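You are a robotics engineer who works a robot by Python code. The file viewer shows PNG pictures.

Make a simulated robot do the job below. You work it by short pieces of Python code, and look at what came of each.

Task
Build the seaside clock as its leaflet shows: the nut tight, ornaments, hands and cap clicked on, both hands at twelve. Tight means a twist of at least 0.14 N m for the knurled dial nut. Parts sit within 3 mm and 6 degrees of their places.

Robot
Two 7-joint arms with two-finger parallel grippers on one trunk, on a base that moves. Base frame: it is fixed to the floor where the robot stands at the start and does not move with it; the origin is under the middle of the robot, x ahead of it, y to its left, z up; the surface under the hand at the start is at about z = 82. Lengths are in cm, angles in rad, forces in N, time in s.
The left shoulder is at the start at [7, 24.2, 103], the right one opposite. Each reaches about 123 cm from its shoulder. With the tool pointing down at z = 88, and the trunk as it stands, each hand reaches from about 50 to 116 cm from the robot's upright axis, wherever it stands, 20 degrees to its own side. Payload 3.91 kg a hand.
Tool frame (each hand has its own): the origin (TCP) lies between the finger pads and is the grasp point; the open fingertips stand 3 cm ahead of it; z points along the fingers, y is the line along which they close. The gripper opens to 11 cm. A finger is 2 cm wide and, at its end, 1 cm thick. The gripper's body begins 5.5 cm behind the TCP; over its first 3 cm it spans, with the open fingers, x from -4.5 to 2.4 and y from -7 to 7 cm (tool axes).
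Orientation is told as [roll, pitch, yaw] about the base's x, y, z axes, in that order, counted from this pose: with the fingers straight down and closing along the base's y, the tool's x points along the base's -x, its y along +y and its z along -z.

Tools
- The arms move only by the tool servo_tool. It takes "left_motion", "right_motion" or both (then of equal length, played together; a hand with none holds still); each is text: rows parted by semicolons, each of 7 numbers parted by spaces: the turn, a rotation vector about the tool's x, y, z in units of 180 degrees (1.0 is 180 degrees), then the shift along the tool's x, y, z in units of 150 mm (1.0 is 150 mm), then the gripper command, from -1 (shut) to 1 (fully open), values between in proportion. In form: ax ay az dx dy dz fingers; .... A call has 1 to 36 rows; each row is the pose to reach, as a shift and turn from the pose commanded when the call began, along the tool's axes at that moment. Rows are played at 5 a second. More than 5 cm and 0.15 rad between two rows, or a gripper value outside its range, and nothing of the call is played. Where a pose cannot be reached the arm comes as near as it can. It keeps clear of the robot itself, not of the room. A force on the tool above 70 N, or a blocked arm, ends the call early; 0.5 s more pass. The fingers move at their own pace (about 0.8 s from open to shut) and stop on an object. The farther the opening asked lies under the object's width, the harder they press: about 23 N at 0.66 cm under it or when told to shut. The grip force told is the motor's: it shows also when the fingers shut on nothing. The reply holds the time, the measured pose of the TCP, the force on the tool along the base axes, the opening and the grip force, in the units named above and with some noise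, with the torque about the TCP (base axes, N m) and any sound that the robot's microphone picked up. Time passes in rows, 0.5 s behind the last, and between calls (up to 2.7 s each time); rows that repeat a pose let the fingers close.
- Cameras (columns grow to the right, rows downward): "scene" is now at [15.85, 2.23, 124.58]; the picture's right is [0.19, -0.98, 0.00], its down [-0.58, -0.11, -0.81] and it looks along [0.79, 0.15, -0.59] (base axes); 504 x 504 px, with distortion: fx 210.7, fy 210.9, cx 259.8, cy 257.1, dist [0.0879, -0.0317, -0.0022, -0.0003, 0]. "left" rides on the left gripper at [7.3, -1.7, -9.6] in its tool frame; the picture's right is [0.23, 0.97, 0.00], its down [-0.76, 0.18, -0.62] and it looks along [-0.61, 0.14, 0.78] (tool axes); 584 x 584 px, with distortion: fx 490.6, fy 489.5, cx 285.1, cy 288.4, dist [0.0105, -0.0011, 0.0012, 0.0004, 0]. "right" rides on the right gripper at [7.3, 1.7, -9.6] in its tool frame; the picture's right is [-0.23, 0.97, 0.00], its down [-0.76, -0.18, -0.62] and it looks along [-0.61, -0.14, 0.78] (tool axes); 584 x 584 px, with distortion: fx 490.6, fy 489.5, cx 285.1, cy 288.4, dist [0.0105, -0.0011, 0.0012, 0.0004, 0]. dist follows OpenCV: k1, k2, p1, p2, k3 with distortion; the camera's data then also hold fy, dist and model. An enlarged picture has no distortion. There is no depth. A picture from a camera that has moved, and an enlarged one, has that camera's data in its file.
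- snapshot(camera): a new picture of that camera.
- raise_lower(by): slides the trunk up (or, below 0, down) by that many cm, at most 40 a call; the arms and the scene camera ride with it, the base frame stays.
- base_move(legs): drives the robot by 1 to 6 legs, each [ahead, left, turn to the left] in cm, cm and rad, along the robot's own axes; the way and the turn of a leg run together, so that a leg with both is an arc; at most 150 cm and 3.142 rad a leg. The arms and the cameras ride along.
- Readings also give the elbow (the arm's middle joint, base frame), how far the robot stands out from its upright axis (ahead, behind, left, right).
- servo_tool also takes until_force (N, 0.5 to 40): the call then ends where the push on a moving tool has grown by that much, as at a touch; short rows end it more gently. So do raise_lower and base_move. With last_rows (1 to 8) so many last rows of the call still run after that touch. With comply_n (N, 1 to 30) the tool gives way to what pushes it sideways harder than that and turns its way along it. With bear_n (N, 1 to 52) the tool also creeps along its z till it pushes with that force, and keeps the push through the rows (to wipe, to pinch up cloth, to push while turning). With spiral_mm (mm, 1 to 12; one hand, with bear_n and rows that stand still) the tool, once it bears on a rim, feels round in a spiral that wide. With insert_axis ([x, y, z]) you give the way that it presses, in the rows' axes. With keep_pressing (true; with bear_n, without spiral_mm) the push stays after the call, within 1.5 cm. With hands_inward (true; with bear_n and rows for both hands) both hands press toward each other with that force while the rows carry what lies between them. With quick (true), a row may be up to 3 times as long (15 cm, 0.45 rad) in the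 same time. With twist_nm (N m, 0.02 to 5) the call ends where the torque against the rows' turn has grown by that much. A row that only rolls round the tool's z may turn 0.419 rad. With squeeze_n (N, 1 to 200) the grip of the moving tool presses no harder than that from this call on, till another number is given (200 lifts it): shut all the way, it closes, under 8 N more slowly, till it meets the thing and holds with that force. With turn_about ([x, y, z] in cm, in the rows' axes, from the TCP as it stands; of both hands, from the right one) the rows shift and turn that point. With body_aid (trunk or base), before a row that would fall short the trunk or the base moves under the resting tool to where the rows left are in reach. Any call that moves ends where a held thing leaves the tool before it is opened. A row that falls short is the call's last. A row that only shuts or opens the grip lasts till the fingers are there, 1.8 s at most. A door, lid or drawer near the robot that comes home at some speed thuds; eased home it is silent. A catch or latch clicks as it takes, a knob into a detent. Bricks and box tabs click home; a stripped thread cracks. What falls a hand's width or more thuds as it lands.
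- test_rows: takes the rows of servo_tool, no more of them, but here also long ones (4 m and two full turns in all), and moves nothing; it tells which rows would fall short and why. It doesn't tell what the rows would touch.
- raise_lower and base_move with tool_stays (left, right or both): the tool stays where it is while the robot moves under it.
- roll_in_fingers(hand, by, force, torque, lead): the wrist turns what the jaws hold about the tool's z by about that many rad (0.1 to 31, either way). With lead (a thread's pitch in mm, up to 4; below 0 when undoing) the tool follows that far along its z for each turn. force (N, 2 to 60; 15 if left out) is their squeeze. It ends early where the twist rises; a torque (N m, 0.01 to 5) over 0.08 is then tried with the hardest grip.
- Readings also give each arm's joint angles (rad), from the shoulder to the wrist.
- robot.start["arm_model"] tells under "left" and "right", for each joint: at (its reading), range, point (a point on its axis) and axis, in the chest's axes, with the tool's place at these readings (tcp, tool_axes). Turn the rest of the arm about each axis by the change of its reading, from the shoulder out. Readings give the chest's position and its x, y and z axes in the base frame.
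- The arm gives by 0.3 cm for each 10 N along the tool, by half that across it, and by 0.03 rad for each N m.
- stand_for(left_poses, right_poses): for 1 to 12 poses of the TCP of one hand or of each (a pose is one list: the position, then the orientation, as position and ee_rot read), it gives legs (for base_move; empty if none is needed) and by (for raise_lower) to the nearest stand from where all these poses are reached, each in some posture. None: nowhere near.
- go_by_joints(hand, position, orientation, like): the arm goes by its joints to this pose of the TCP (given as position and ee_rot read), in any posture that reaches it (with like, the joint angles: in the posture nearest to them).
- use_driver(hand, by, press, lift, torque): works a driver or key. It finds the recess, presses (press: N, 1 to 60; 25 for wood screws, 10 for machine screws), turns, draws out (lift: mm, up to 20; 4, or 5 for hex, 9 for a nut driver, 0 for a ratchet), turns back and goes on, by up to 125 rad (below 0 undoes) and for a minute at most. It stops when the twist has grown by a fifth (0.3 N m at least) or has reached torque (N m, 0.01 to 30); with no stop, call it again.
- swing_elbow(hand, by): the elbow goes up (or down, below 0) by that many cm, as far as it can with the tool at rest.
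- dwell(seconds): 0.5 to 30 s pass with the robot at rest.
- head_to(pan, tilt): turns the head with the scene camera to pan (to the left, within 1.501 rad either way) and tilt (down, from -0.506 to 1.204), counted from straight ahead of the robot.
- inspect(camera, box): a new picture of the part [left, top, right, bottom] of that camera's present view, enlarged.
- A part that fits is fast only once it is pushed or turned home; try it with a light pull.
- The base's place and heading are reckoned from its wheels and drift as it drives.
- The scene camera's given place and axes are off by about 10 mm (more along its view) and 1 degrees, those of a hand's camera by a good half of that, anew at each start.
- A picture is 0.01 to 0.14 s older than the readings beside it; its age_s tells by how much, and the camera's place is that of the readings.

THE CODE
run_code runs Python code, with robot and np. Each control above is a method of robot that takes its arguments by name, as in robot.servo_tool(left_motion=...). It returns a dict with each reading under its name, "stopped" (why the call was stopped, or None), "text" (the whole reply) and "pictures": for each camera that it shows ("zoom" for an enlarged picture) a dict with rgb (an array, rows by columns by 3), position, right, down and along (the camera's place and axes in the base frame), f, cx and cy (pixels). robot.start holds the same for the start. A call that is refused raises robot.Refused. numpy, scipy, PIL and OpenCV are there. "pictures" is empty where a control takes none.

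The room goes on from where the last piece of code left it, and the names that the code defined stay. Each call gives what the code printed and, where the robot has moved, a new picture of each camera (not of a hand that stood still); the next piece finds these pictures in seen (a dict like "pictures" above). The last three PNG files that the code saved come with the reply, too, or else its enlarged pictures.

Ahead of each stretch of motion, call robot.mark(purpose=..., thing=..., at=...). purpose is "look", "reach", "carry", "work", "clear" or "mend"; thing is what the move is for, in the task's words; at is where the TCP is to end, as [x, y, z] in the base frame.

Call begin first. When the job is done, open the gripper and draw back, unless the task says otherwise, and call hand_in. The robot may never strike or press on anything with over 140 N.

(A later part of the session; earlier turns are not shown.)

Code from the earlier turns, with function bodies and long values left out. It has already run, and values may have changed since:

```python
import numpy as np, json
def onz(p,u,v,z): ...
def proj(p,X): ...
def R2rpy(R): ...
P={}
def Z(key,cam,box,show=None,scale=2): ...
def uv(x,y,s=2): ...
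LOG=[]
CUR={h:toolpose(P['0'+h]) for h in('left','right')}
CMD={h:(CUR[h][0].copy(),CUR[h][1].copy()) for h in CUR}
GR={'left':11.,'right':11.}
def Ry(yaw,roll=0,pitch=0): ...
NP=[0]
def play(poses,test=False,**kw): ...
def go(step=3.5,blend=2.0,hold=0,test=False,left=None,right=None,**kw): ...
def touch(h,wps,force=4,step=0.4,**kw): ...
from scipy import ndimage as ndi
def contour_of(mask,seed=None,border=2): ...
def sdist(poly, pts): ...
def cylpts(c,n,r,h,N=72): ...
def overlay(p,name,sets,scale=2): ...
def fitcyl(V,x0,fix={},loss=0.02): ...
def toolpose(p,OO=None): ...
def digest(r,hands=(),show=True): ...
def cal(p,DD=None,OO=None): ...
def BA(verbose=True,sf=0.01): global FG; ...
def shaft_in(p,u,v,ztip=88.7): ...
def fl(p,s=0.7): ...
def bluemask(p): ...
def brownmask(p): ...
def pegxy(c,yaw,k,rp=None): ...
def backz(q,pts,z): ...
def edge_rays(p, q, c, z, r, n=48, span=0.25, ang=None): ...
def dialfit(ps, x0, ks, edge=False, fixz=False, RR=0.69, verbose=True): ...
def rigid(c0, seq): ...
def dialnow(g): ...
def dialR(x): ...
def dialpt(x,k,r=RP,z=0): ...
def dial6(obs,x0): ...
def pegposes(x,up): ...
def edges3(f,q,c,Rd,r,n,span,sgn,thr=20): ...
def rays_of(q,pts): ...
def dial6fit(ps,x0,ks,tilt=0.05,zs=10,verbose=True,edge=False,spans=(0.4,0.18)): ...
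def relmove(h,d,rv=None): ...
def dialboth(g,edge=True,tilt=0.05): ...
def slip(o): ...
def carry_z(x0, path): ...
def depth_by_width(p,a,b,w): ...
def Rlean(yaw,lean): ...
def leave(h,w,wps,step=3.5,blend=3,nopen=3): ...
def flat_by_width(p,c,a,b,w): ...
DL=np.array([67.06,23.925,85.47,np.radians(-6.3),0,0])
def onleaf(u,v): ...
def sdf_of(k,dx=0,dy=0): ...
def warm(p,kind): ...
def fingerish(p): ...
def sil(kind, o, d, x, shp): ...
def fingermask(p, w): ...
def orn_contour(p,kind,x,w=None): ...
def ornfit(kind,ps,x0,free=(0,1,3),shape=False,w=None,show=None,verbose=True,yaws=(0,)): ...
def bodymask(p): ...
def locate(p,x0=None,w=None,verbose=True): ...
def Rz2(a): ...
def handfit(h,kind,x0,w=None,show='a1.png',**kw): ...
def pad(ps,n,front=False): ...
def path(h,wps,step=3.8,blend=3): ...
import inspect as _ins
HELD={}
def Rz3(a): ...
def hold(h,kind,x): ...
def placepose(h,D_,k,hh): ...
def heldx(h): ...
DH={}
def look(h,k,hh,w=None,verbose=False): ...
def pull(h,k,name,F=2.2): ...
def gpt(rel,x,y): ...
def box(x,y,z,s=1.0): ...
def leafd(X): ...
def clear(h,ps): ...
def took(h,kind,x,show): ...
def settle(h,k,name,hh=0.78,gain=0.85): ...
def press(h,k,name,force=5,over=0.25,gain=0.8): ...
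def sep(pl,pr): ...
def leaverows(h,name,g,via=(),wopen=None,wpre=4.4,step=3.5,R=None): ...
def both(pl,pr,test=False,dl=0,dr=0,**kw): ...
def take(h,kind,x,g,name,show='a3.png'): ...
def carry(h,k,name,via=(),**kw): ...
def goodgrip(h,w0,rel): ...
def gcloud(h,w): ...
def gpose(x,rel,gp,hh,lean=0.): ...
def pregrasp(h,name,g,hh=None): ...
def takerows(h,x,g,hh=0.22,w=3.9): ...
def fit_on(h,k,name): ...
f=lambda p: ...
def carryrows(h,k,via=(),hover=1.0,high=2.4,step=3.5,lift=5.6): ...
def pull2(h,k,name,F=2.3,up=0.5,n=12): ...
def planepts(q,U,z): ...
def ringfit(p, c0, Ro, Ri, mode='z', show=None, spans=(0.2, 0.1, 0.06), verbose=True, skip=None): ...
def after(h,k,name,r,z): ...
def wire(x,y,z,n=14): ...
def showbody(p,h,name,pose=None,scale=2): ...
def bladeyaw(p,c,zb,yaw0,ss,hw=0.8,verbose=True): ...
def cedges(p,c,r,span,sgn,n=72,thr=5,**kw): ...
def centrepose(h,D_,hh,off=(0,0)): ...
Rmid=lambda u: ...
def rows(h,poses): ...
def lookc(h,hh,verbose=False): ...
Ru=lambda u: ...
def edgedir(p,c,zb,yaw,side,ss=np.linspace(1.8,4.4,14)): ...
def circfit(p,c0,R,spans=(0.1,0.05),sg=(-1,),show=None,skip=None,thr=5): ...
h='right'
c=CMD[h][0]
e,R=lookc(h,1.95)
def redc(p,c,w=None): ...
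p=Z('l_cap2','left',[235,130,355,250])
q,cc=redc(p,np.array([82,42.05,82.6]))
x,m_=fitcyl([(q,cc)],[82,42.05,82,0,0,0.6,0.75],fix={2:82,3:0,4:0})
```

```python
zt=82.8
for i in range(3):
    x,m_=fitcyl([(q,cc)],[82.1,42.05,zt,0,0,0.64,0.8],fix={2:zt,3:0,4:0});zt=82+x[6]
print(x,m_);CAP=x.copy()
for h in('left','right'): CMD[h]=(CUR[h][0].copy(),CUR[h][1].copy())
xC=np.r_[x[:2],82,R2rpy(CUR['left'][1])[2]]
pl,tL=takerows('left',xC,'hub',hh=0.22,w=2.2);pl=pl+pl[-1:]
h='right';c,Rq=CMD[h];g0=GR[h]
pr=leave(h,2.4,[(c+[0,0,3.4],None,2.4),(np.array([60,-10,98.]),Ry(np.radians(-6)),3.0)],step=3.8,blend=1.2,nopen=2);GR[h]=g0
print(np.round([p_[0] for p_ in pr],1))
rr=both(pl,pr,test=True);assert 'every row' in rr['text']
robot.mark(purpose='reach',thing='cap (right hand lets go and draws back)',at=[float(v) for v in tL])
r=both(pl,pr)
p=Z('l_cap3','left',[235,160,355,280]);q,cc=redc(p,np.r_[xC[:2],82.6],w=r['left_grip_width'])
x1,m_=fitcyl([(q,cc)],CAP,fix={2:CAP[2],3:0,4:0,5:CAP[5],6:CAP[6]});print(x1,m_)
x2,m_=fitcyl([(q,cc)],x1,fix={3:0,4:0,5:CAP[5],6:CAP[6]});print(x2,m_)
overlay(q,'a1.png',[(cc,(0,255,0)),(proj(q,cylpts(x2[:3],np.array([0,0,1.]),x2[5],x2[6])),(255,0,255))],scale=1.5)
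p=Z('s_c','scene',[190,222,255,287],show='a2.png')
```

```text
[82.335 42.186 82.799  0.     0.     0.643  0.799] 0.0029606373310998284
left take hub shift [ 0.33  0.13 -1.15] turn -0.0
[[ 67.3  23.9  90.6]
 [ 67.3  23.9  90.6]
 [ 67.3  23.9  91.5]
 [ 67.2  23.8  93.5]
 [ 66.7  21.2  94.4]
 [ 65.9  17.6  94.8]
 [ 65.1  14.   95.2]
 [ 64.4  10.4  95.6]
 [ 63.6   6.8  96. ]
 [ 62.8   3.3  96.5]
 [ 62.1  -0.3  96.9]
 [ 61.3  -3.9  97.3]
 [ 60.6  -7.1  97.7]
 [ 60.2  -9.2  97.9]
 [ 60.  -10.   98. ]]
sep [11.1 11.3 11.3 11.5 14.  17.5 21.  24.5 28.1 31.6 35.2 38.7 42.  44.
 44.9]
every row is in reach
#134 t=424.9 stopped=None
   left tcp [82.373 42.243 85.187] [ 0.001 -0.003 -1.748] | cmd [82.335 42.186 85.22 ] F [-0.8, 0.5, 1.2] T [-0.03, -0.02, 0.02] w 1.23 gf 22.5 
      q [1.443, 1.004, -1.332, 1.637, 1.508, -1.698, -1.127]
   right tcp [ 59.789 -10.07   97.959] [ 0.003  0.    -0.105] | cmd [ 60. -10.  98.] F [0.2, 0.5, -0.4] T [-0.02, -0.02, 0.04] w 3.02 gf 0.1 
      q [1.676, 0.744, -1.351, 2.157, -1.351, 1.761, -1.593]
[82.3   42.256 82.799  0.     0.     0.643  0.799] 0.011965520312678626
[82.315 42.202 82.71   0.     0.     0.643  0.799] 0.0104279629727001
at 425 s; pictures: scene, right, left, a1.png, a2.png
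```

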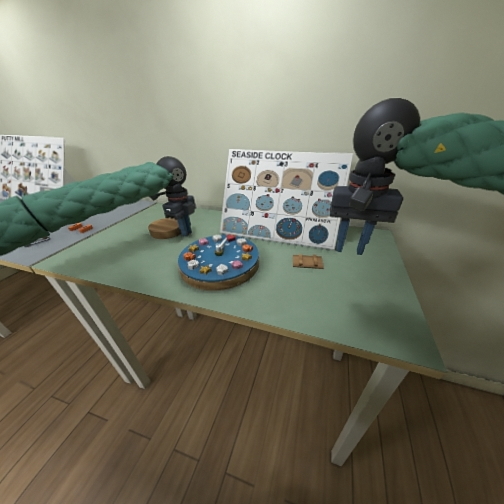

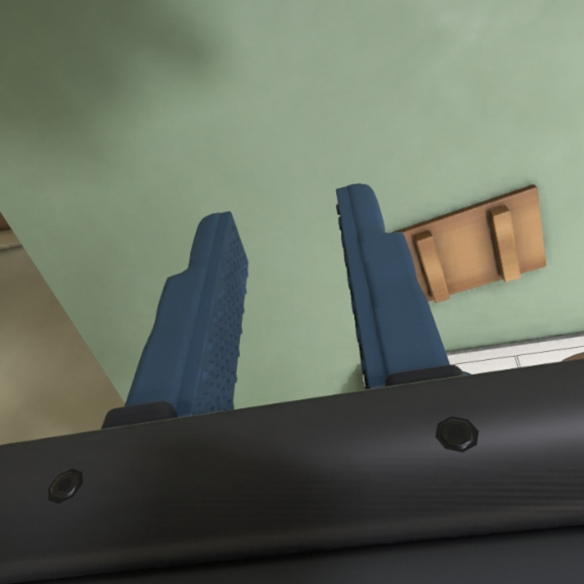

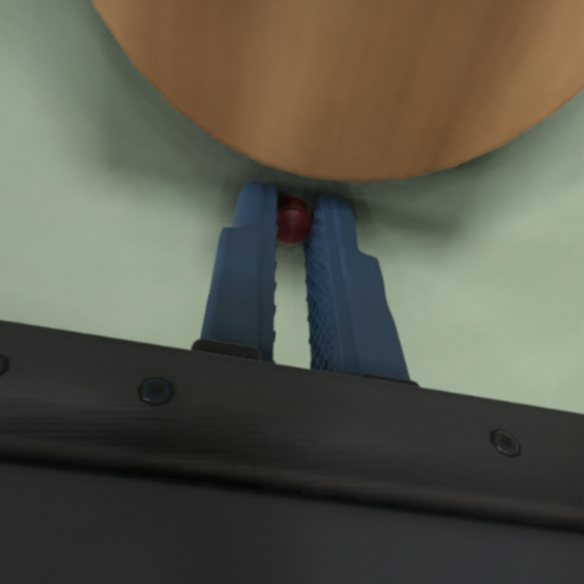

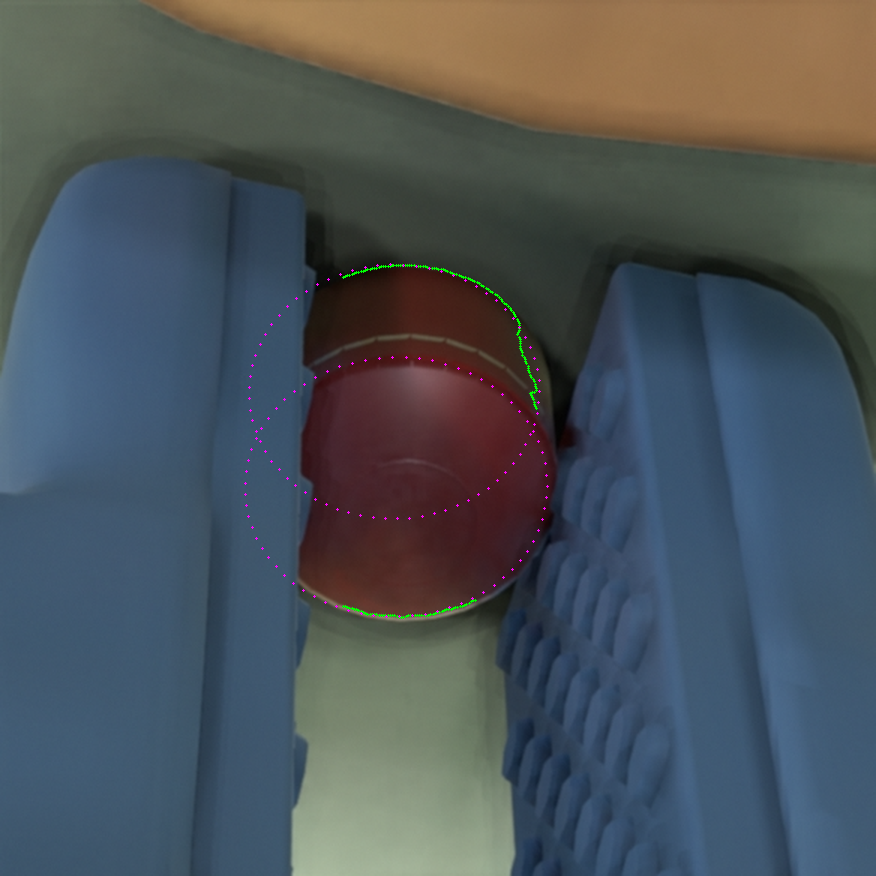

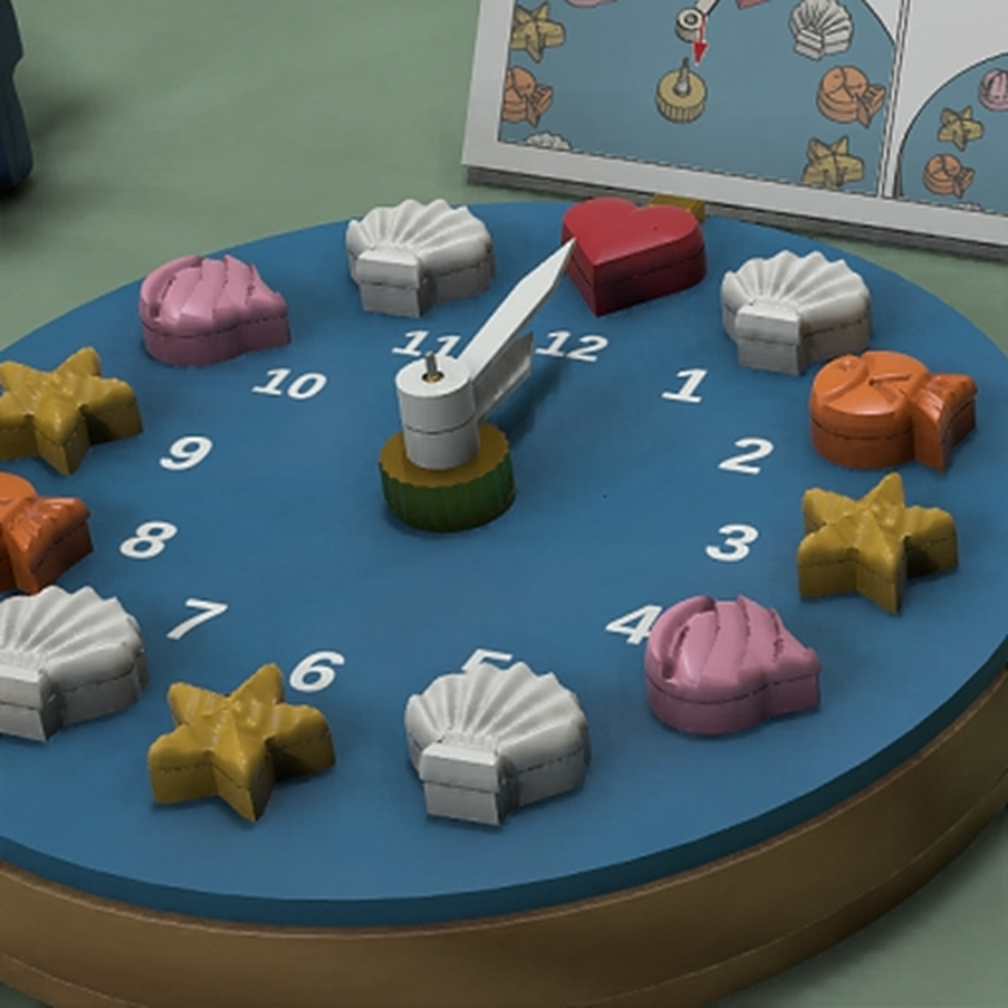

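```python
h='left';t,R=CUR[h];pb=R.T@(np.r_[x1[:2],82.0]-t);print(pb);pb[1]=0.0
HELD[h]=dict(kind='cap',p=pb,Ro=R.T@Rz3(DL[3]))
CMD[h]=(CUR[h][0].copy(),CUR[h][1].copy());SH=np.array([-0.005,0.015])
t,R=centrepose(h,DL,4.1);c=CMD[h][0]
wp=[(c+[0,0,3.5],None,0),(np.r_[75,33.3,t[2]+0.1],None,0),(t+[1,1.2,0.25],R,0),(t,R,0)]
ps=path(h,wp,step=3.3,blend=2.0)
for t_,R_,w_ in ps:
    b=t_+R_@HELD[h]['p'];print('(%.1f %.1f)'%(np.linalg.norm(b[:2]-DL[:2]),b[2]-DL[2]),end=' ')
print(len(ps),clear(h,ps).min())
rr=play({h:ps},test=True);assert 'every row' in rr['text']
robot.mark(purpose='carry',thing='red cap',at=[float(v) for v in t])
r=play({h:ps})
e,R=lookc(h,3.5,True)
p=Z('l_cap4','left',[230,130,360,260],show='a1.png')
```

```text
[ 0.01  -0.076  3.187]
(23.9 -2.8) (23.8 -1.1) (22.4 0.6) (19.6 1.6) (16.8 2.6) (14.0 3.6) (11.1 4.2) (8.1 4.3) (5.1 4.3) (2.4 4.3) (0.7 4.2) (0.0 4.1) 12 8.6
every row is in reach
#135 t=427.7 stopped=None
   left tcp [66.956 23.681 92.818] [ 0.002  0.001 -1.747] | cmd [67.115 23.866 92.767] F [0.1, 1.0, -0.2] T [-0.01, -0.02, 0.01] w 1.23 gf 23.2 
      q [1.515, 0.944, -1.285, 2.061, 1.646, -1.794, -0.625]
dial [67.014 23.657 85.496] yaw -5.75 tilt [-0.002  0.   ] med 0.0031 num 421 [(None, 57)]
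left shaft: lateral err [0.055 0.006] base above dial 4.136 rot err [-0.36  0.15  0.  ] dial [67.014 23.657 85.496] -5.75
at 428 s; pictures: scene, left, a1.png
```

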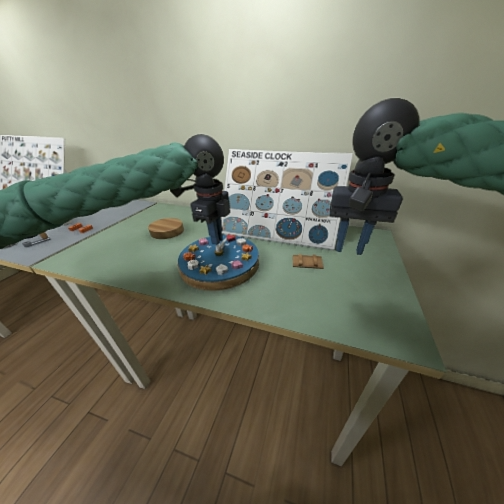

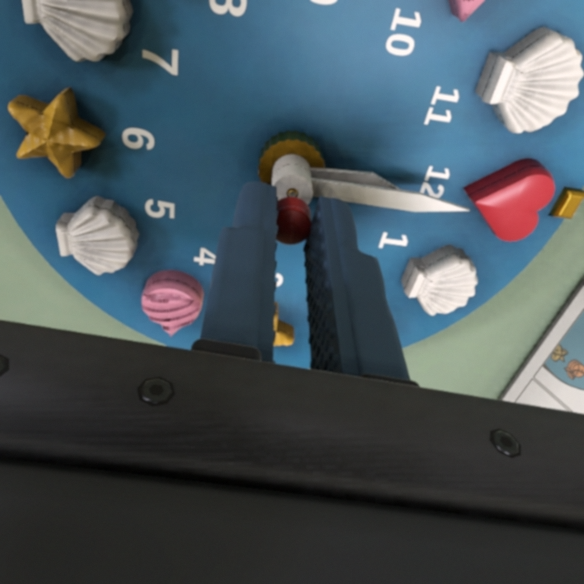

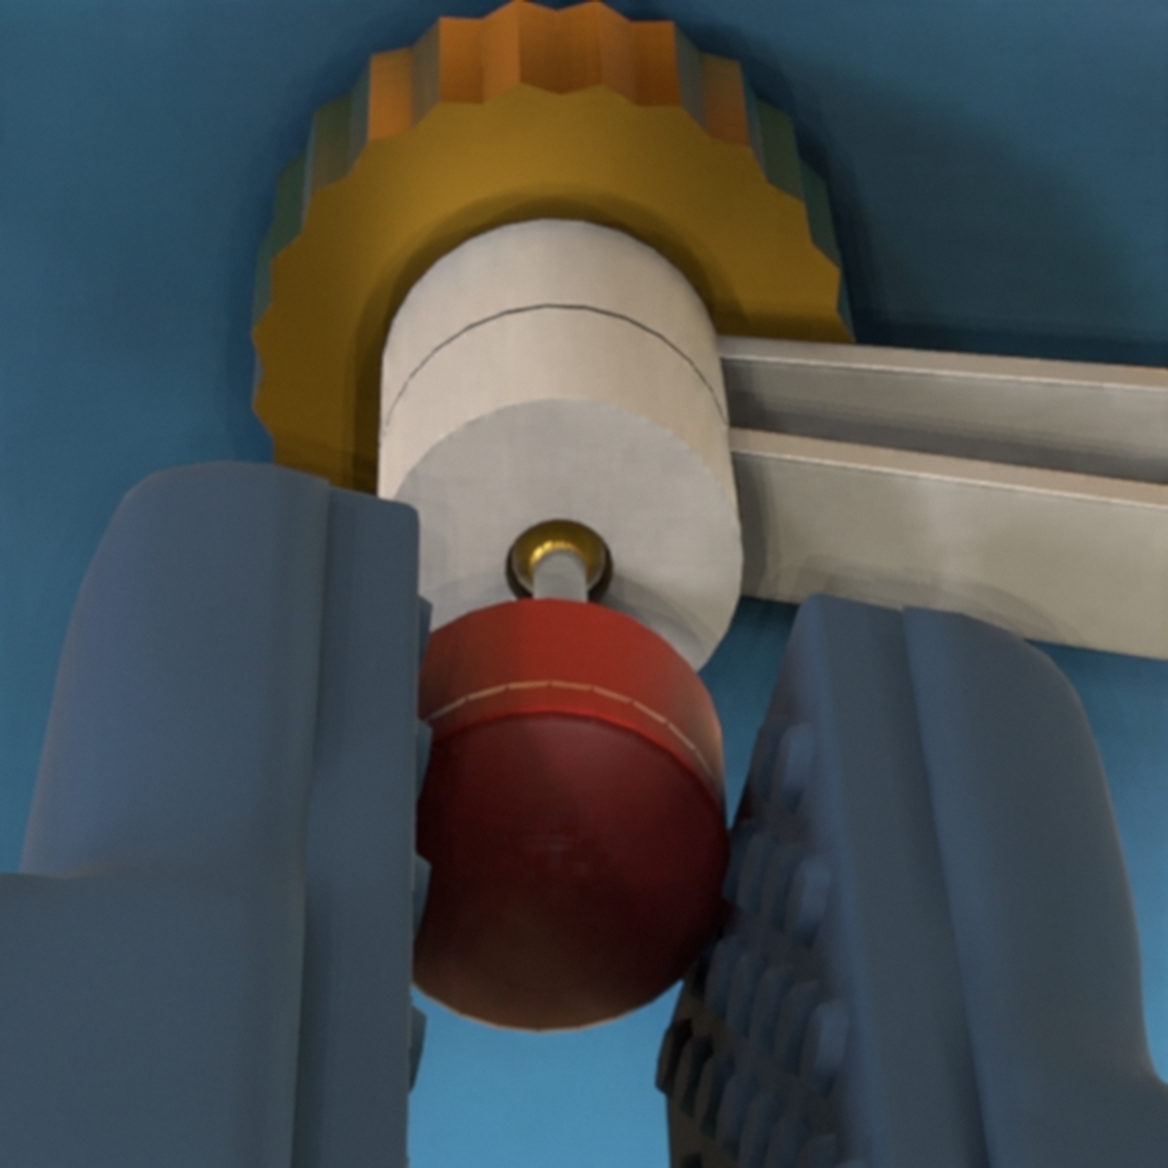

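```python
p=P['l_cap4'];q=cal(p);hx=heldx('left');D_=DH['left']
def capedges(p,top,r=0.65,h=0.8):
    f=fl(p,0.8);q=cal(p);E=[]
    for c,sgn in((top,'top'),(top-[0,0,h],'base')):
        d=q['position'][:2]-c[:2];a0=np.arctan2(d[1],d[0])+(np.pi if sgn=='top' else 0)
        for a in a0+np.linspace(-1.5,1.5,61):
            rr=np.linspace(r-.08,r+.08,41);u=proj(q,c+np.outer(rr,[np.cos(a),np.sin(a),0]))
            v=np.stack([ndi.map_coordinates(f[...,k],[u[:,1],u[:,0]],order=1) for k in range(3)],1)
            g=np.gradient(v[:,1]+v[:,2]);i=int(np.argmax(g))
            if 2<i<38 and (v[-3:,1:].mean()-v[:3,1:].mean())>35:
                idx=np.arange(max(i-3,0),min(i+4,41));w=np.clip(g[idx],0,None)**2;j=(idx*w).sum()/w.sum();E.append([np.interp(j,np.arange(41),u[:,k]) for k in range(2)])
    return np.array(E)
E=capedges(p,hx[:3]+[0,0,0.8]);print(len(E))
x3,m_=fitcyl([(q,E)],np.r_[hx[:3]+[0,0,.8],0,0,.65,.8],fix={2:hx[2]+.8,3:0,4:0},loss=0.006);print('z fixed',x3,m_,x3[:2]-hx[:2])
x4,m_=fitcyl([(q,E)],x3,fix={3:0,4:0,5:0.65,6:0.8},loss=0.006);print('size fixed',x4,m_,x4[:3]-hx[:3])
cM,e2=circfit(p,onz(q,*uv(559,562),D_[2]+2.76),0.70,sg=(-1,1),spans=(0.06,0.04));print('hub top - dial',cM-D_[:3],'at nominal height',onz(q,*proj(q,cM)[0],D_[2]+2.755)-D_[:3])
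overlay(q,'a1.png',[(E,(0,255,0)),(e2,(255,255,0)),(proj(q,cylpts(x4[:3],np.array([0,0,1.]),.65,.8)),(255,0,255))],scale=1.5)
pf=P['%dleft'%NP[0]];qf=cal(pf);tip=onz(qf,470,211,D_[2]+2.12);print('minute tip angle vs dial',np.degrees(np.arctan2(*(tip-D_[:3])[1::-1])-D_[3]),np.linalg.norm((tip-D_[:3])[:2]))
```

```text
77
z fixed [66.944 23.703 90.432  0.     0.     0.638  0.786] 0.0015719997853840784 [-0.021  0.009]
size fixed [66.957 23.56  90.196  0.     0.     0.65   0.8  ] 0.0016064696383428782 [-0.008 -0.134  0.565]
circ [67.032 23.704 88.185] n 61 / 78 med 0.0032
hub top - dial [0.018 0.047 2.689] at nominal height [0.015 0.081 2.755]
minute tip angle vs dial 0.4923874585013677 6.625042913824985
at 428 s; pictures: a1.png
```

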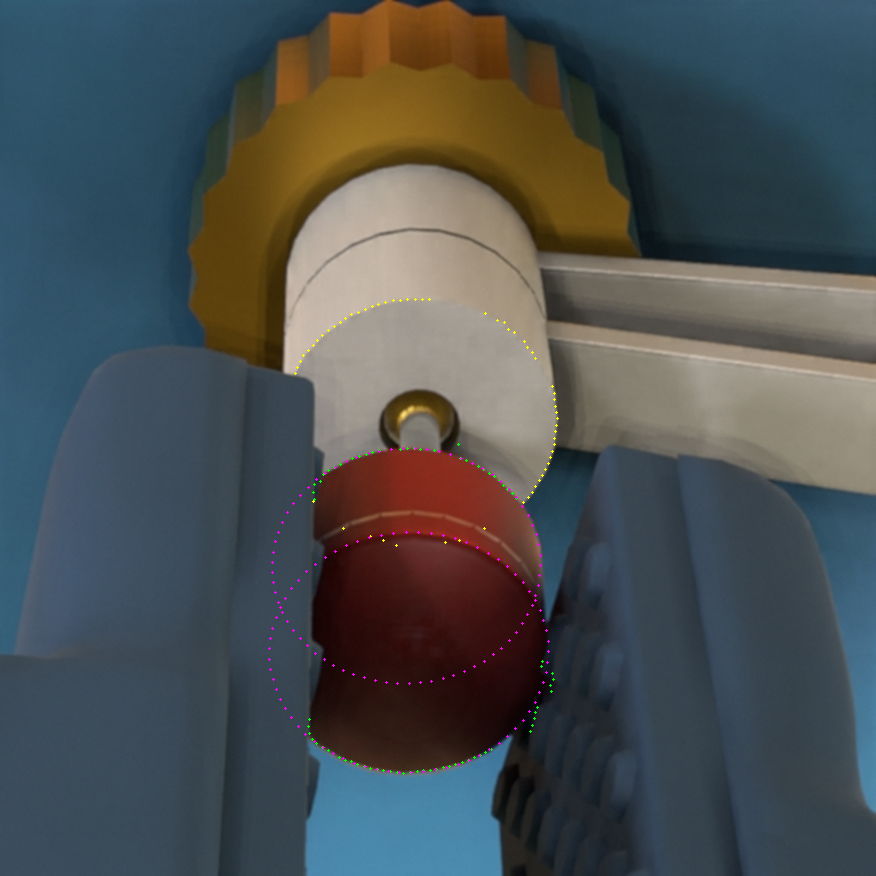

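```python
h='left';t,R=CUR[h]
HELD[h]['p']=R.T@(np.array([66.949,23.65,hx[2]-0.09])-t);print(HELD[h]['p'])
SH=np.array([0.008,0.033])
e,R=lookc(h,3.5);c=CMD[h][0]
robot.mark(purpose='work',thing='red cap onto the pin',at=[float(v) for v in centrepose(h,DH[h],2.78)[0]])
r=touch(h,[(c+e*[.85,.85,1],None,0),(c+e*[.85,.85,1]+[0,0,-1.0],None,0)],force=4,step=0.18)
e,R=lookc(h,2.78)
p=Z('l_cap5','left',[235,150,355,270],show='a1.png')
p=Z('s_c','scene',[195,222,245,272],show='a2.png')
```

```text
[-0.036 -0.008  3.277]
left shaft: lateral err [0.086 0.067] base above dial 4.046 rot err [-0.36  0.15  0.  ] dial [67.014 23.657 85.496] -5.75
#136 t=430.3 stopped=stopped in row 11 (left hand): the force on the tool changed by as much as was asked; the 
   left tcp [67.016 23.798 91.696] [ 0.002 -0.    -1.747] | cmd [67.188 23.923 91.221] F [-0.5, 0.9, 1.6] T [-0.03, 0.0, -0.01] w 1.23 gf 22.9 
      q [1.499, 0.946, -1.288, 2.065, 1.632, -1.782, -0.628]
left shaft: lateral err [0.063 0.066] base above dial 2.912 rot err [-0.34  0.17  0.  ] dial [67.047 23.768 85.508] -5.71
at 430 s; pictures: scene, left, a1.png, a2.png
```

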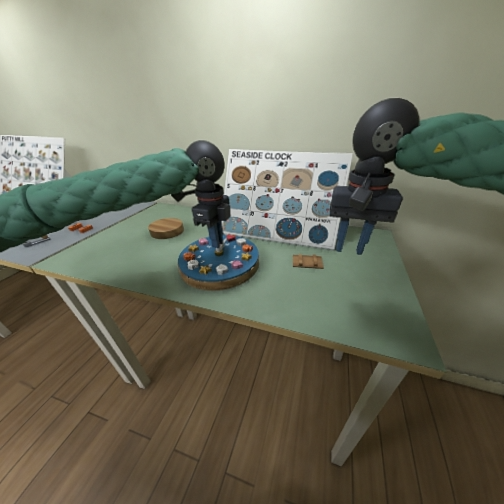

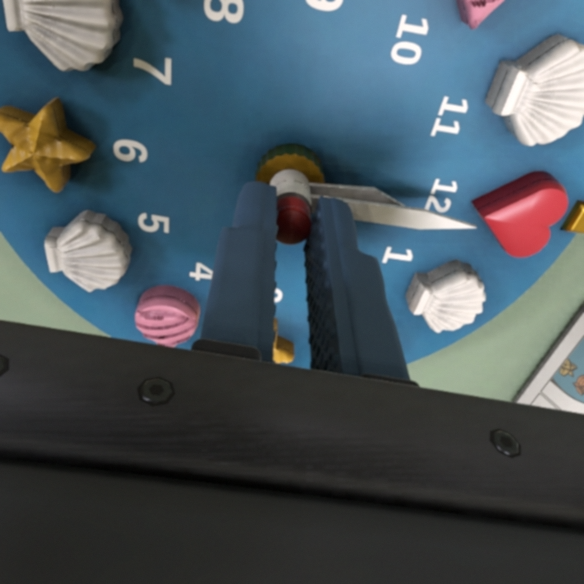

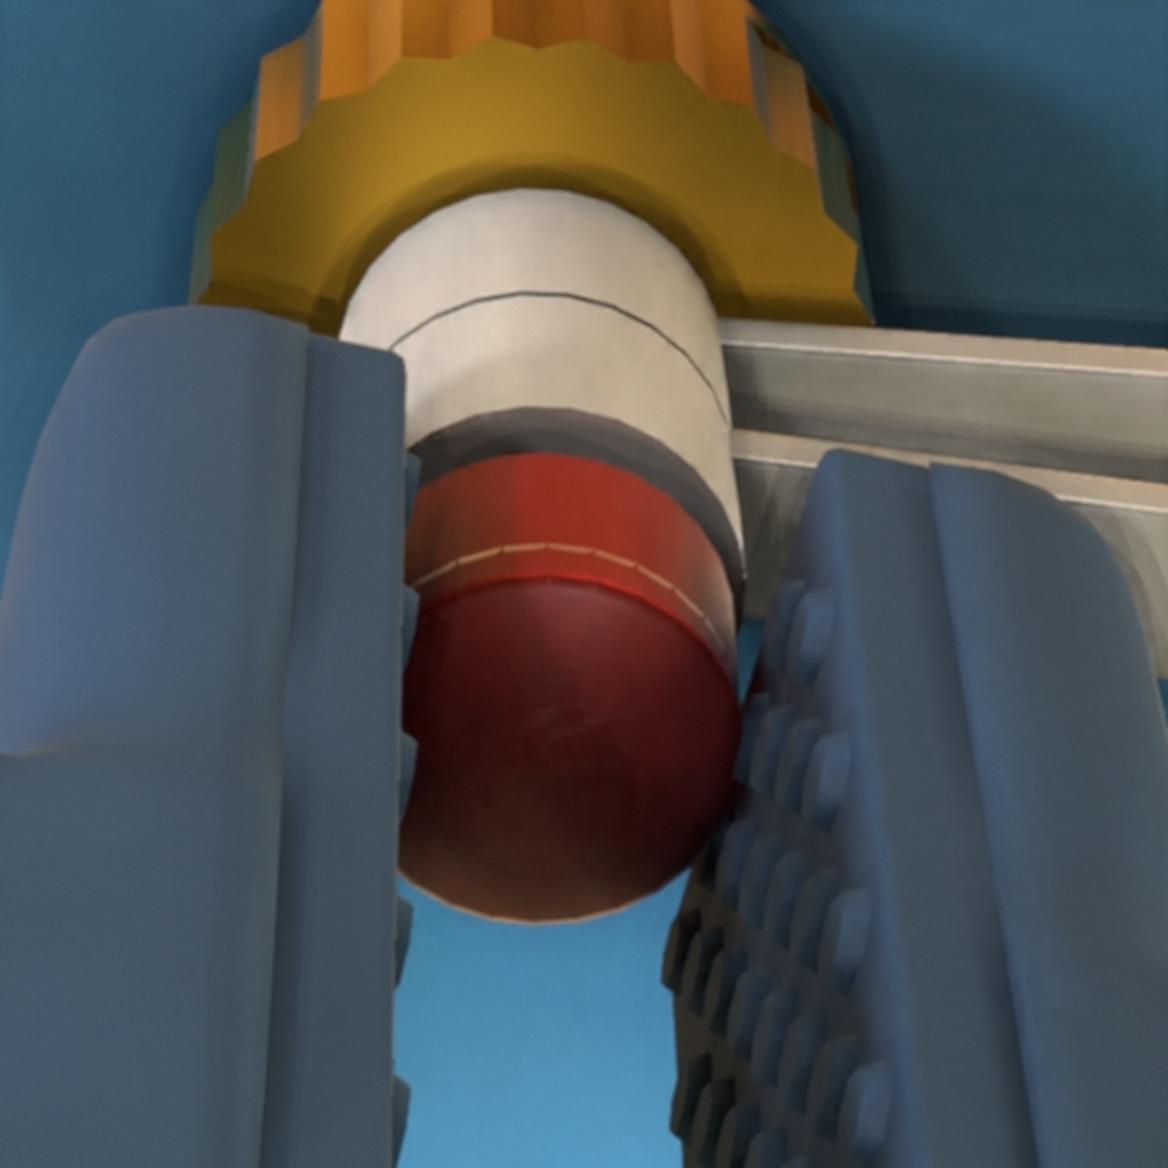

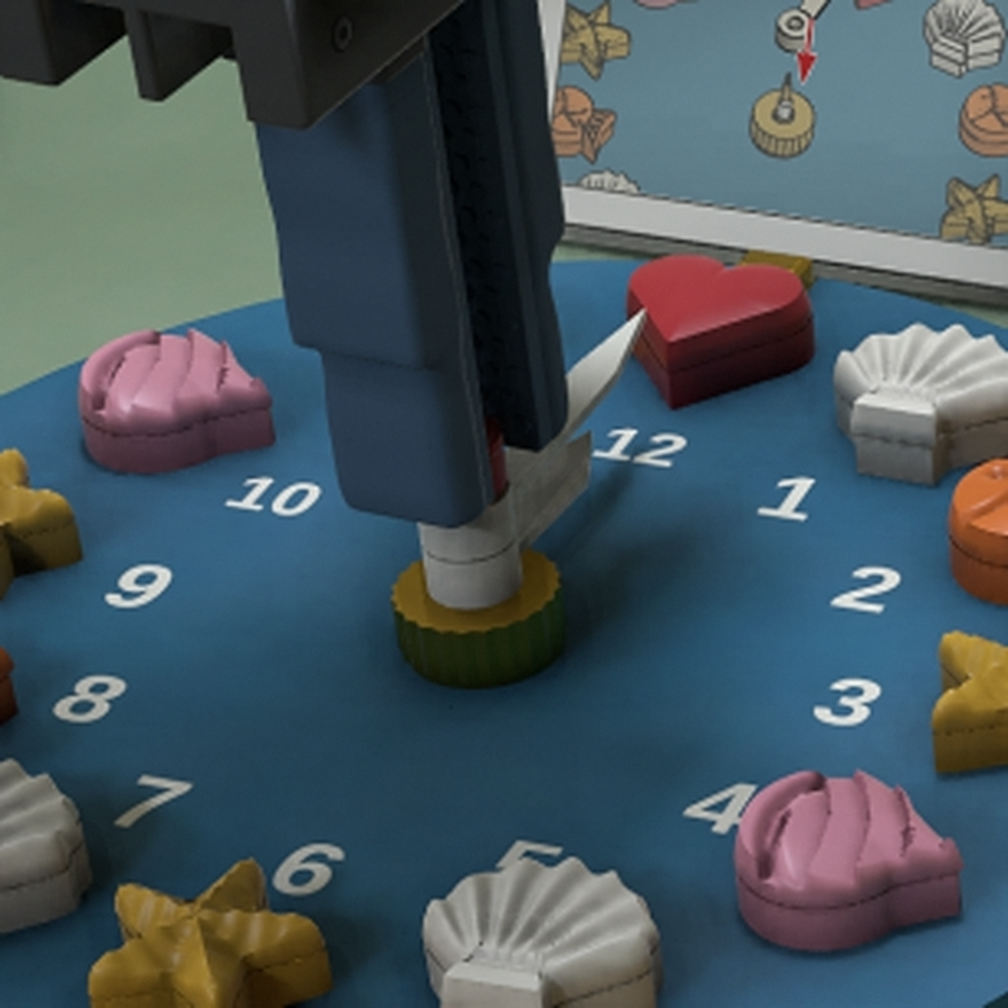

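```python
h='left';c=CMD[h][0];off=CMD[h][0]-CUR[h][0]
robot.mark(purpose='work',thing='red cap: press home',at=[float(v) for v in CUR[h][0]-[0,0,0.17]])
ps=path(h,[(c+[0.015,0.015,-0.42],None,0)],step=0.11)
r=play({h:pad(ps,len(ps)+3)},until_force=12)
if r['stopped']: CMD[h]=(CUR[h][0]+off,CMD[h][1])
e,R=lookc(h,2.78)
p=Z('l_cap6','left',[235,150,355,270],show='a1.png')
```

```text
#137 t=432.4 stopped=None
    heard: snap
   left tcp [67.016 23.771 91.512] [ 0.003  0.001 -1.747] | cmd [67.191 23.998 91.225] F [-0.5, 2.3, 9.9] T [0.03, 0.03, 0.0] w 1.23 gf 22.7 
      q [1.497, 0.946, -1.29, 2.065, 1.628, -1.782, -0.628]
left shaft: lateral err [0.072 0.042] base above dial 2.795 rot err [-0.38  0.19 -0.01] dial [67.06  23.717 85.441] -5.73
at 432 s; pictures: scene, a1.png
```

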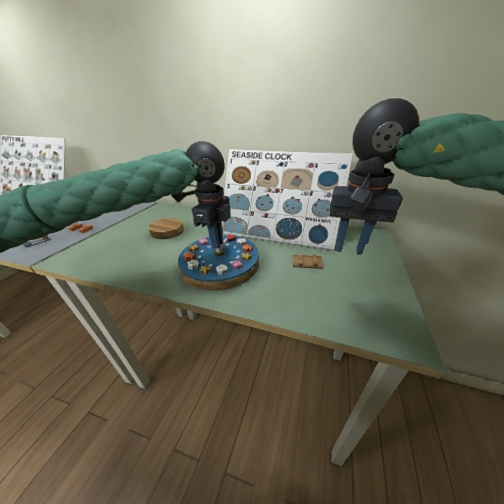

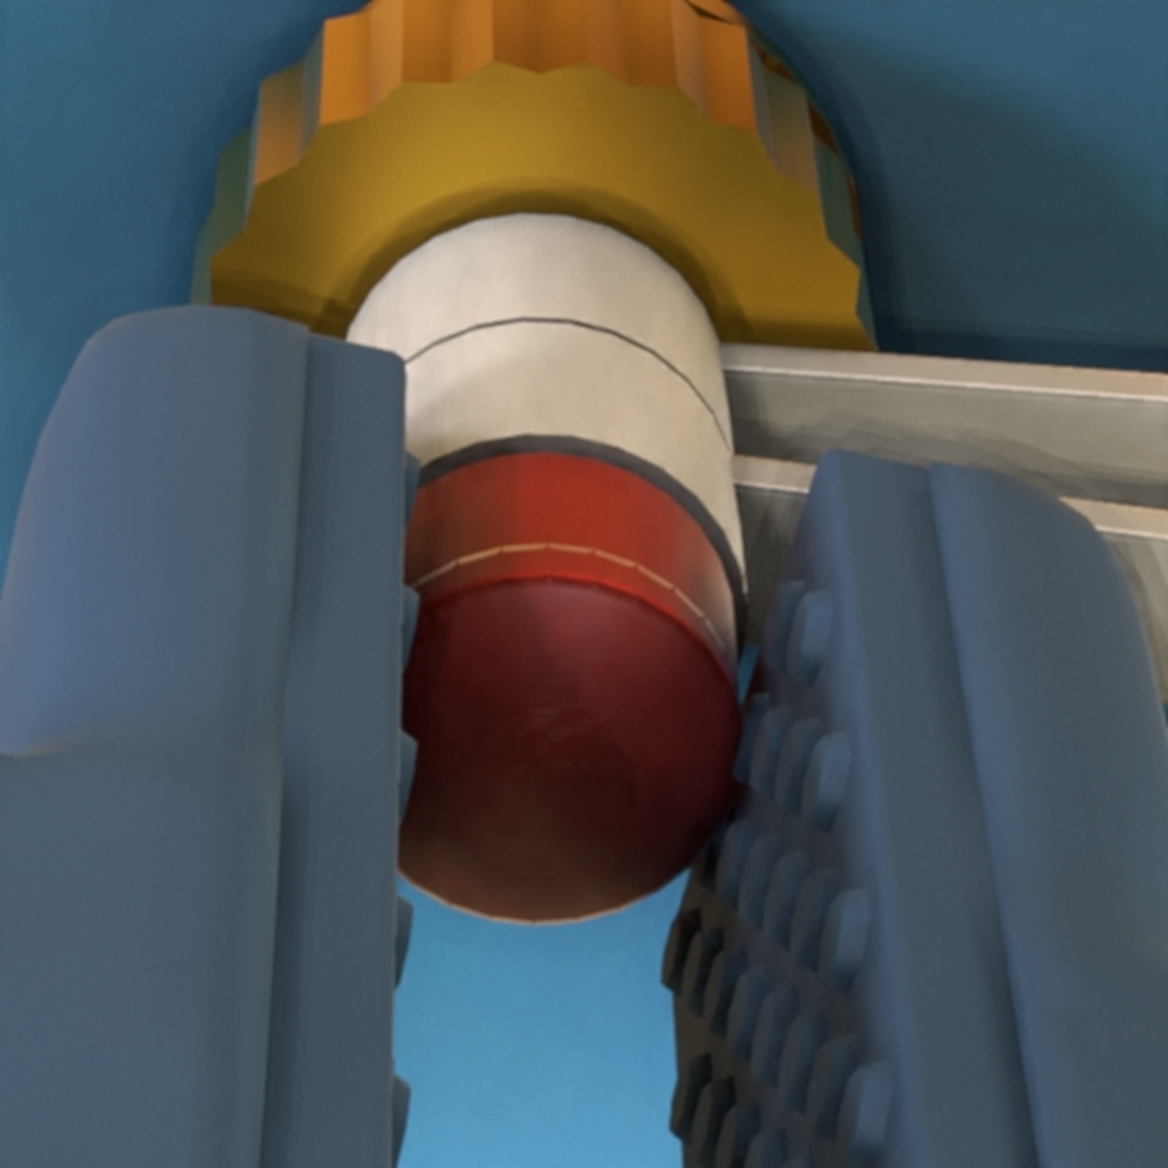

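```python
h='left';c,Rq=CMD[h]
robot.mark(purpose='work',thing='red cap: light pull',at=[float(v) for v in CUR[h][0]])
r=play({h:[(c+[0,-0.02*z/0.37,z],Rq,0) for z in(0.14,0.26,0.33,0.37,0.37,0.37,0.37)]})
e,R=lookc(h,2.78)
p=Z('l_cap7','left',[235,150,355,270],show='a1.png')
```

```text
#138 t=433.9 stopped=None
   left tcp [67.148 23.89  91.478] [ 0.002 -0.001 -1.746] | cmd [67.191 23.978 91.595] F [0.1, -0.5, -0.1] T [0.0, 0.01, -0.01] w 1.23 gf 22.7 
      q [1.497, 0.946, -1.288, 2.065, 1.63, -1.782, -0.63]
left shaft: lateral err [ 0.01  -0.021] base above dial 2.812 rot err [-0.32  0.17 -0.01] dial [67.126 23.769 85.39 ] -5.71
at 434 s; pictures: scene, a1.png
```

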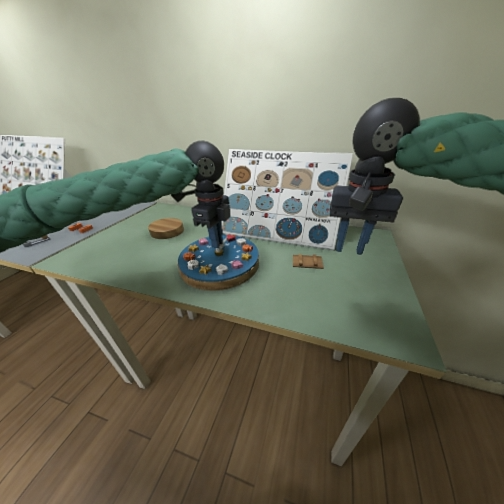

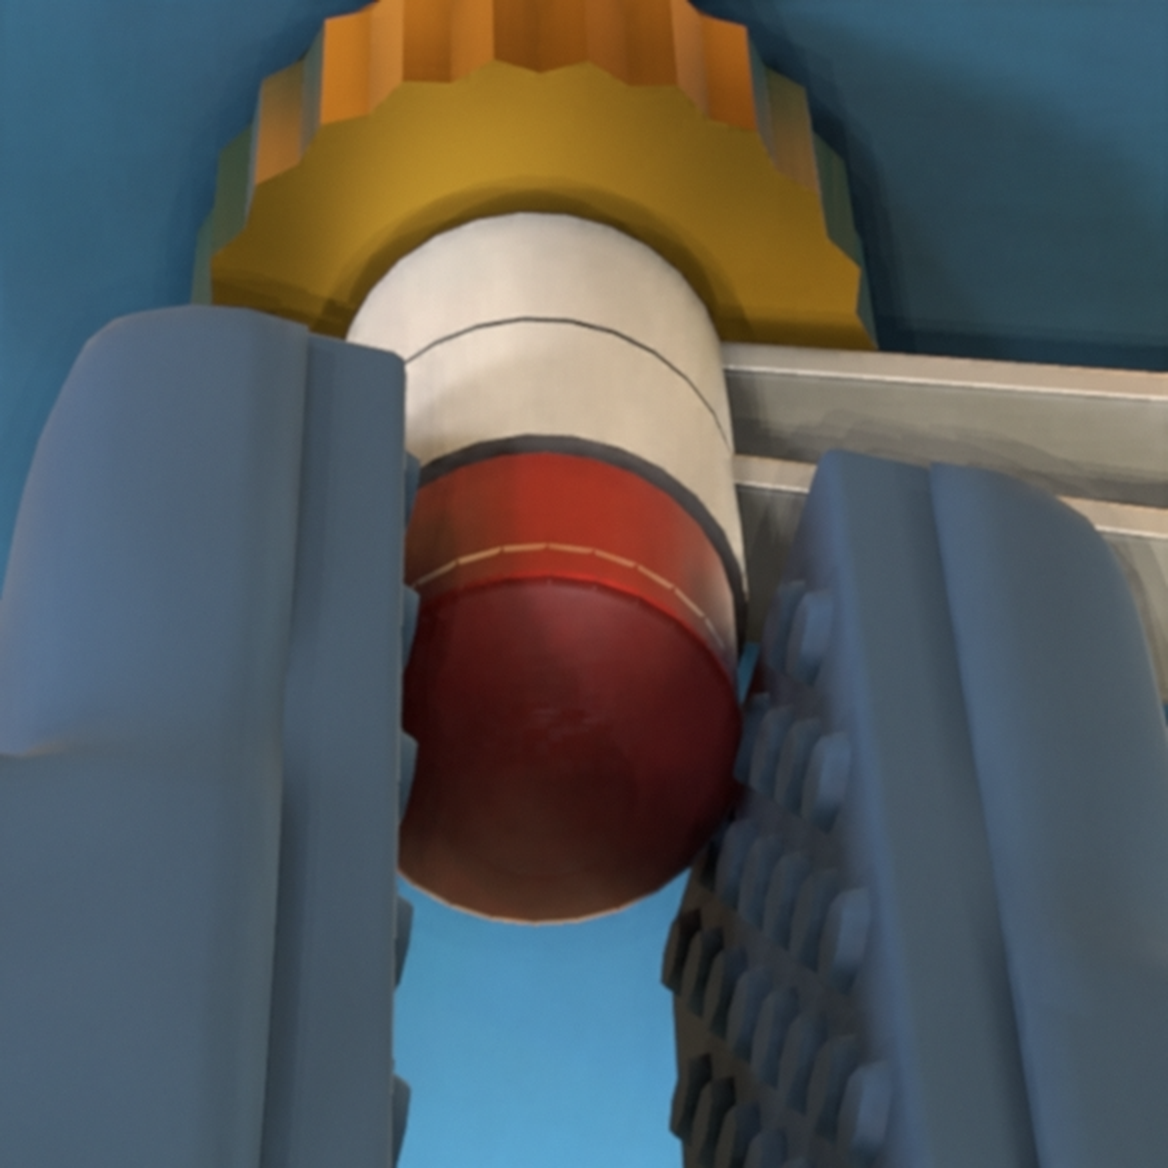

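```python
h='left';c,Rq=CMD[h]
r=play({h:[(c+[0,0,z],Rq,0) for z in(0.02,0.04,0.04,0.04,0.04)]})
e,R=lookc(h,2.78)
p=Z('l_cap8','left',[235,150,355,270],show='a1.png')
print([k for k in P][-400:][:0],[ (i+1,l.get('time_s')) for i,l in enumerate(LOG) if 'roll' in l['text']])
print([k for k in P if not k[0].isdigit()][:200])
```

```text
#139 t=435.1 stopped=None
   left tcp [67.026 23.867 91.575] [ 0.003 -0.001 -1.747] | cmd [67.191 23.978 91.635] F [-0.4, 0.6, -1.0] T [0.01, 0.02, 0.02] w 1.23 gf 22.8 
      q [1.497, 0.948, -1.286, 2.066, 1.63, -1.782, -0.628]
left shaft: lateral err [ 0.07  -0.038] base above dial 2.818 rot err [-0.3   0.22  0.  ] dial [67.064 23.729 85.48 ] -5.71
[] [(42, 141.2), (43, 207.3), (45, 227.6)]
['s_a', 's_b', 's_c', 's_rest', 'l_a', 'l_mov', 'l_f1', 'l_f2', 'r_rest', 'r_a', 's_d', 'r_f2', 's1_a', 'l1_mov', 'l1_b', 's1_f', 'l2_a', 's2_a', 's2_p', 's2_c', 'l4_a', 's4_a', 'l5_a', 's5_a', 'l6_a', 'l7_a', 's7_a', 's7_r', 'r7_r', 'r8_a', 's8_a', 's8_m', 'l8_a', 'r9_a', 's9_a', 'r10_a', 'r11_a', 's11_a', 'r11_b', 'r11_c', 'r12_a', 'r13_a', 'r14_a', 's14_a', 'r14_b', 'r15_a', 's15_d', 's15_n', 's16_a', 's19_a', 's20_a', 's20_b', 'l20_a', 'l21_a', 'r21_a', 's21_a', 'l23_a', 'r23_a', 's26_a', 's27_a', 'l27_a', 'r27_a', 's28_a', 's28_b', 's28_c', 's29_a', 'r29_a', 'l29_a', 'r30_a', 'r32_a', 'r33_a', 'r34_a', 's34_w', 's34_n', 's34_x', 'r35_a', 's35_a', 's35_b', 'r36_a', 'r38_a', 's38_a', 'r39_a', 's39_a', 'r40_a', 's40_a', 'r41_a', 's41_a', 's41_n', 'r42_a', 's42_a', 'r43_a', 's43_a', 's43_b', 'r45_a', 's45_b', 'top', 's45_star2', 's45_star3', 's45_heart', 's45_sc1', 's45_sc2', 's45_sc3', 's45_sc4', 's45_conch1', 's45_conch2', 's45_fish1', 's45_fish2', 'l45_o', 'l46_o', 'r46_o', 's46_a', 's46', 'l47_o', 'r47_o', 'l51_o', 'l55_o', 'r55_o', 'l56_o', 'r56_o',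 'r61_o', 'r64_o', 'r65_o', 'l66_o', 'r66_o', 'r71_o', 'l71_o', 'r72_o', 'sz', 'r_sc4', 'r78_o', 'r79_o', 'r83_o', 'r84_o', 'r_c1', 'r89_o', 'l89_o', 'l90_o', 'r90_o', 'r91_o', 'l94_o', 'l95_o', 'r95_o', 'l_hh1', 'l100_o', 's102', 's103', 'l104_o', 'r110_o', 'r111_o', 'r112_o', 'sb1', 'sb2', 'r116_o', 'sb3', 'r117_o', 'r118_o', 'r122_o', 's_mh', 'l_hh2', 'l_hh3', 'r_mh1', 'l_hh4', 'l_hh5', 'l_hh6', 'l_hh7', 's_cap', 'r_mh2', 'r_mh3', 'l_cap1', 'r_mh4', 'r_mh5', 'r_mh6', 'l_cap2', 'l_cap3', 'l_cap4', 'l_cap5', 'l_cap6', 'l_cap7', 'l_cap8']
at 435 s; pictures: scene, a1.png
```

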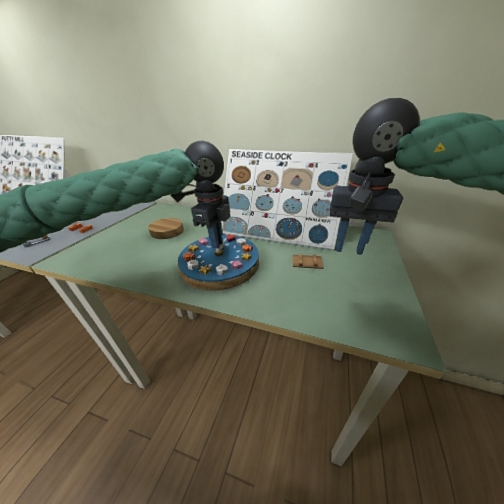

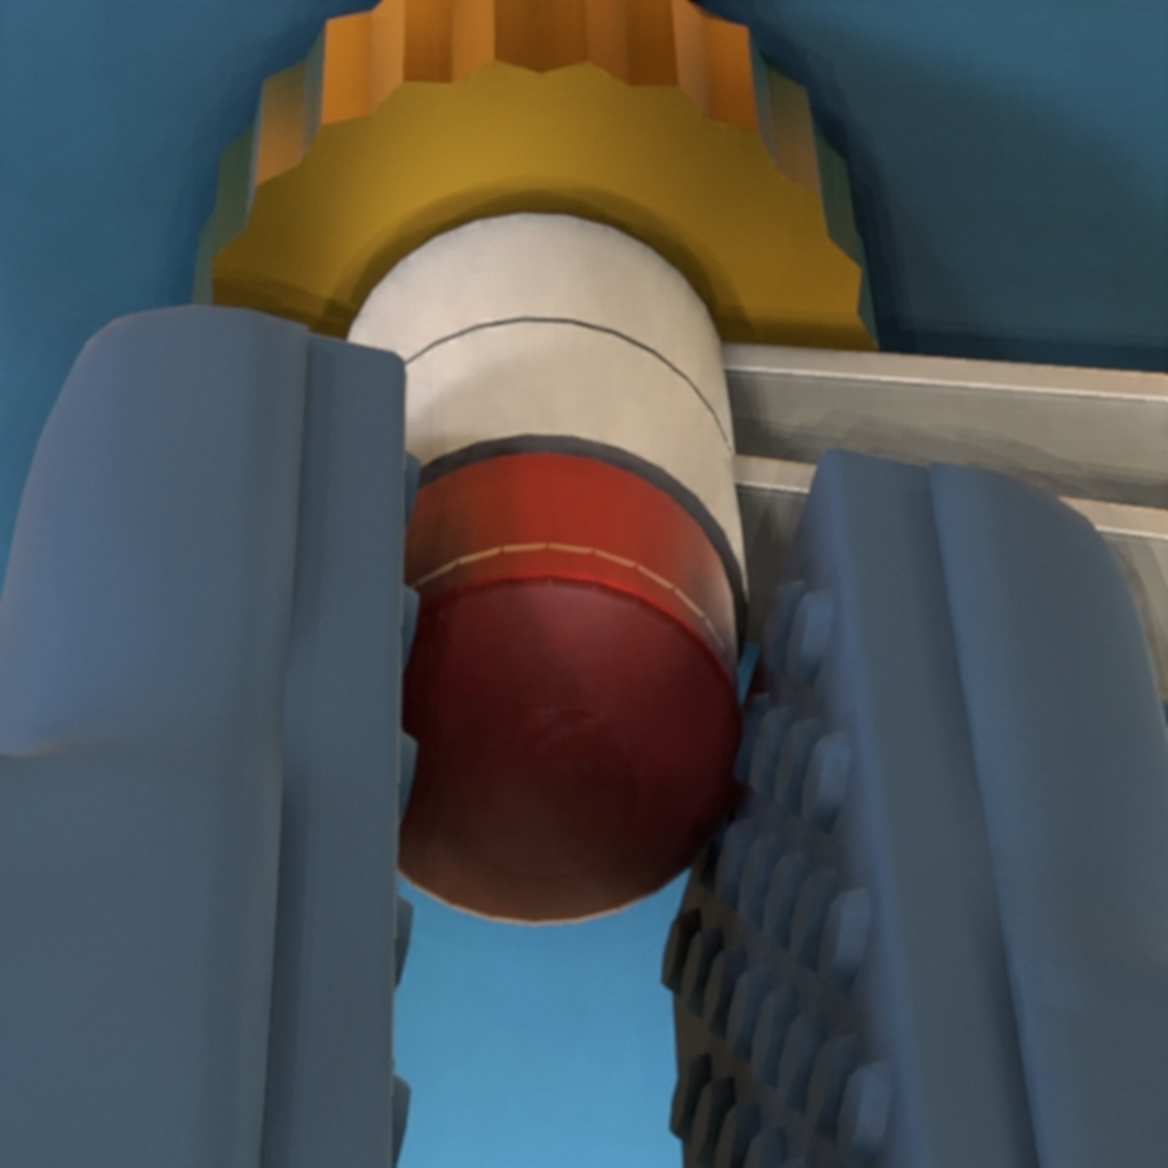

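```python
h='left';CMD[h]=(CUR[h][0].copy(),CUR[h][1].copy());c,Rq=CMD[h];g0=GR[h]
pl=leave(h,2.4,[(c+[0,0,3.0],None,2.4),(np.array([65,32,107.]),None,9.0)],step=3.6,blend=1.2,nopen=2);GR[h]=g0
rr=play({h:pl},test=True);print(clear(h,pl).min());assert 'every row' in rr['text']
robot.mark(purpose='clear',thing='seaside clock',at=[65,32,107])
r=play({h:pl})
p=Z('l_end','left',[80,0,500,420],show='a1.png')
p=Z('s_end','scene',[168,212,270,314],show='a2.png')
```

```text
every row is in reach
16.0
#140 t=437.7 stopped=None
   left tcp [ 65.114  32.056 107.239] [-0.    -0.003 -1.748] | cmd [ 65.  32. 107.] F [0.4, -0.8, 0.8] T [-0.02, 0.01, 0.03] w 9.05 gf 0.1 
      q [1.813, 1.056, -1.358, 1.993, 1.861, -1.894, -0.75]
at 438 s; pictures: scene, left, a1.png, a2.png
```

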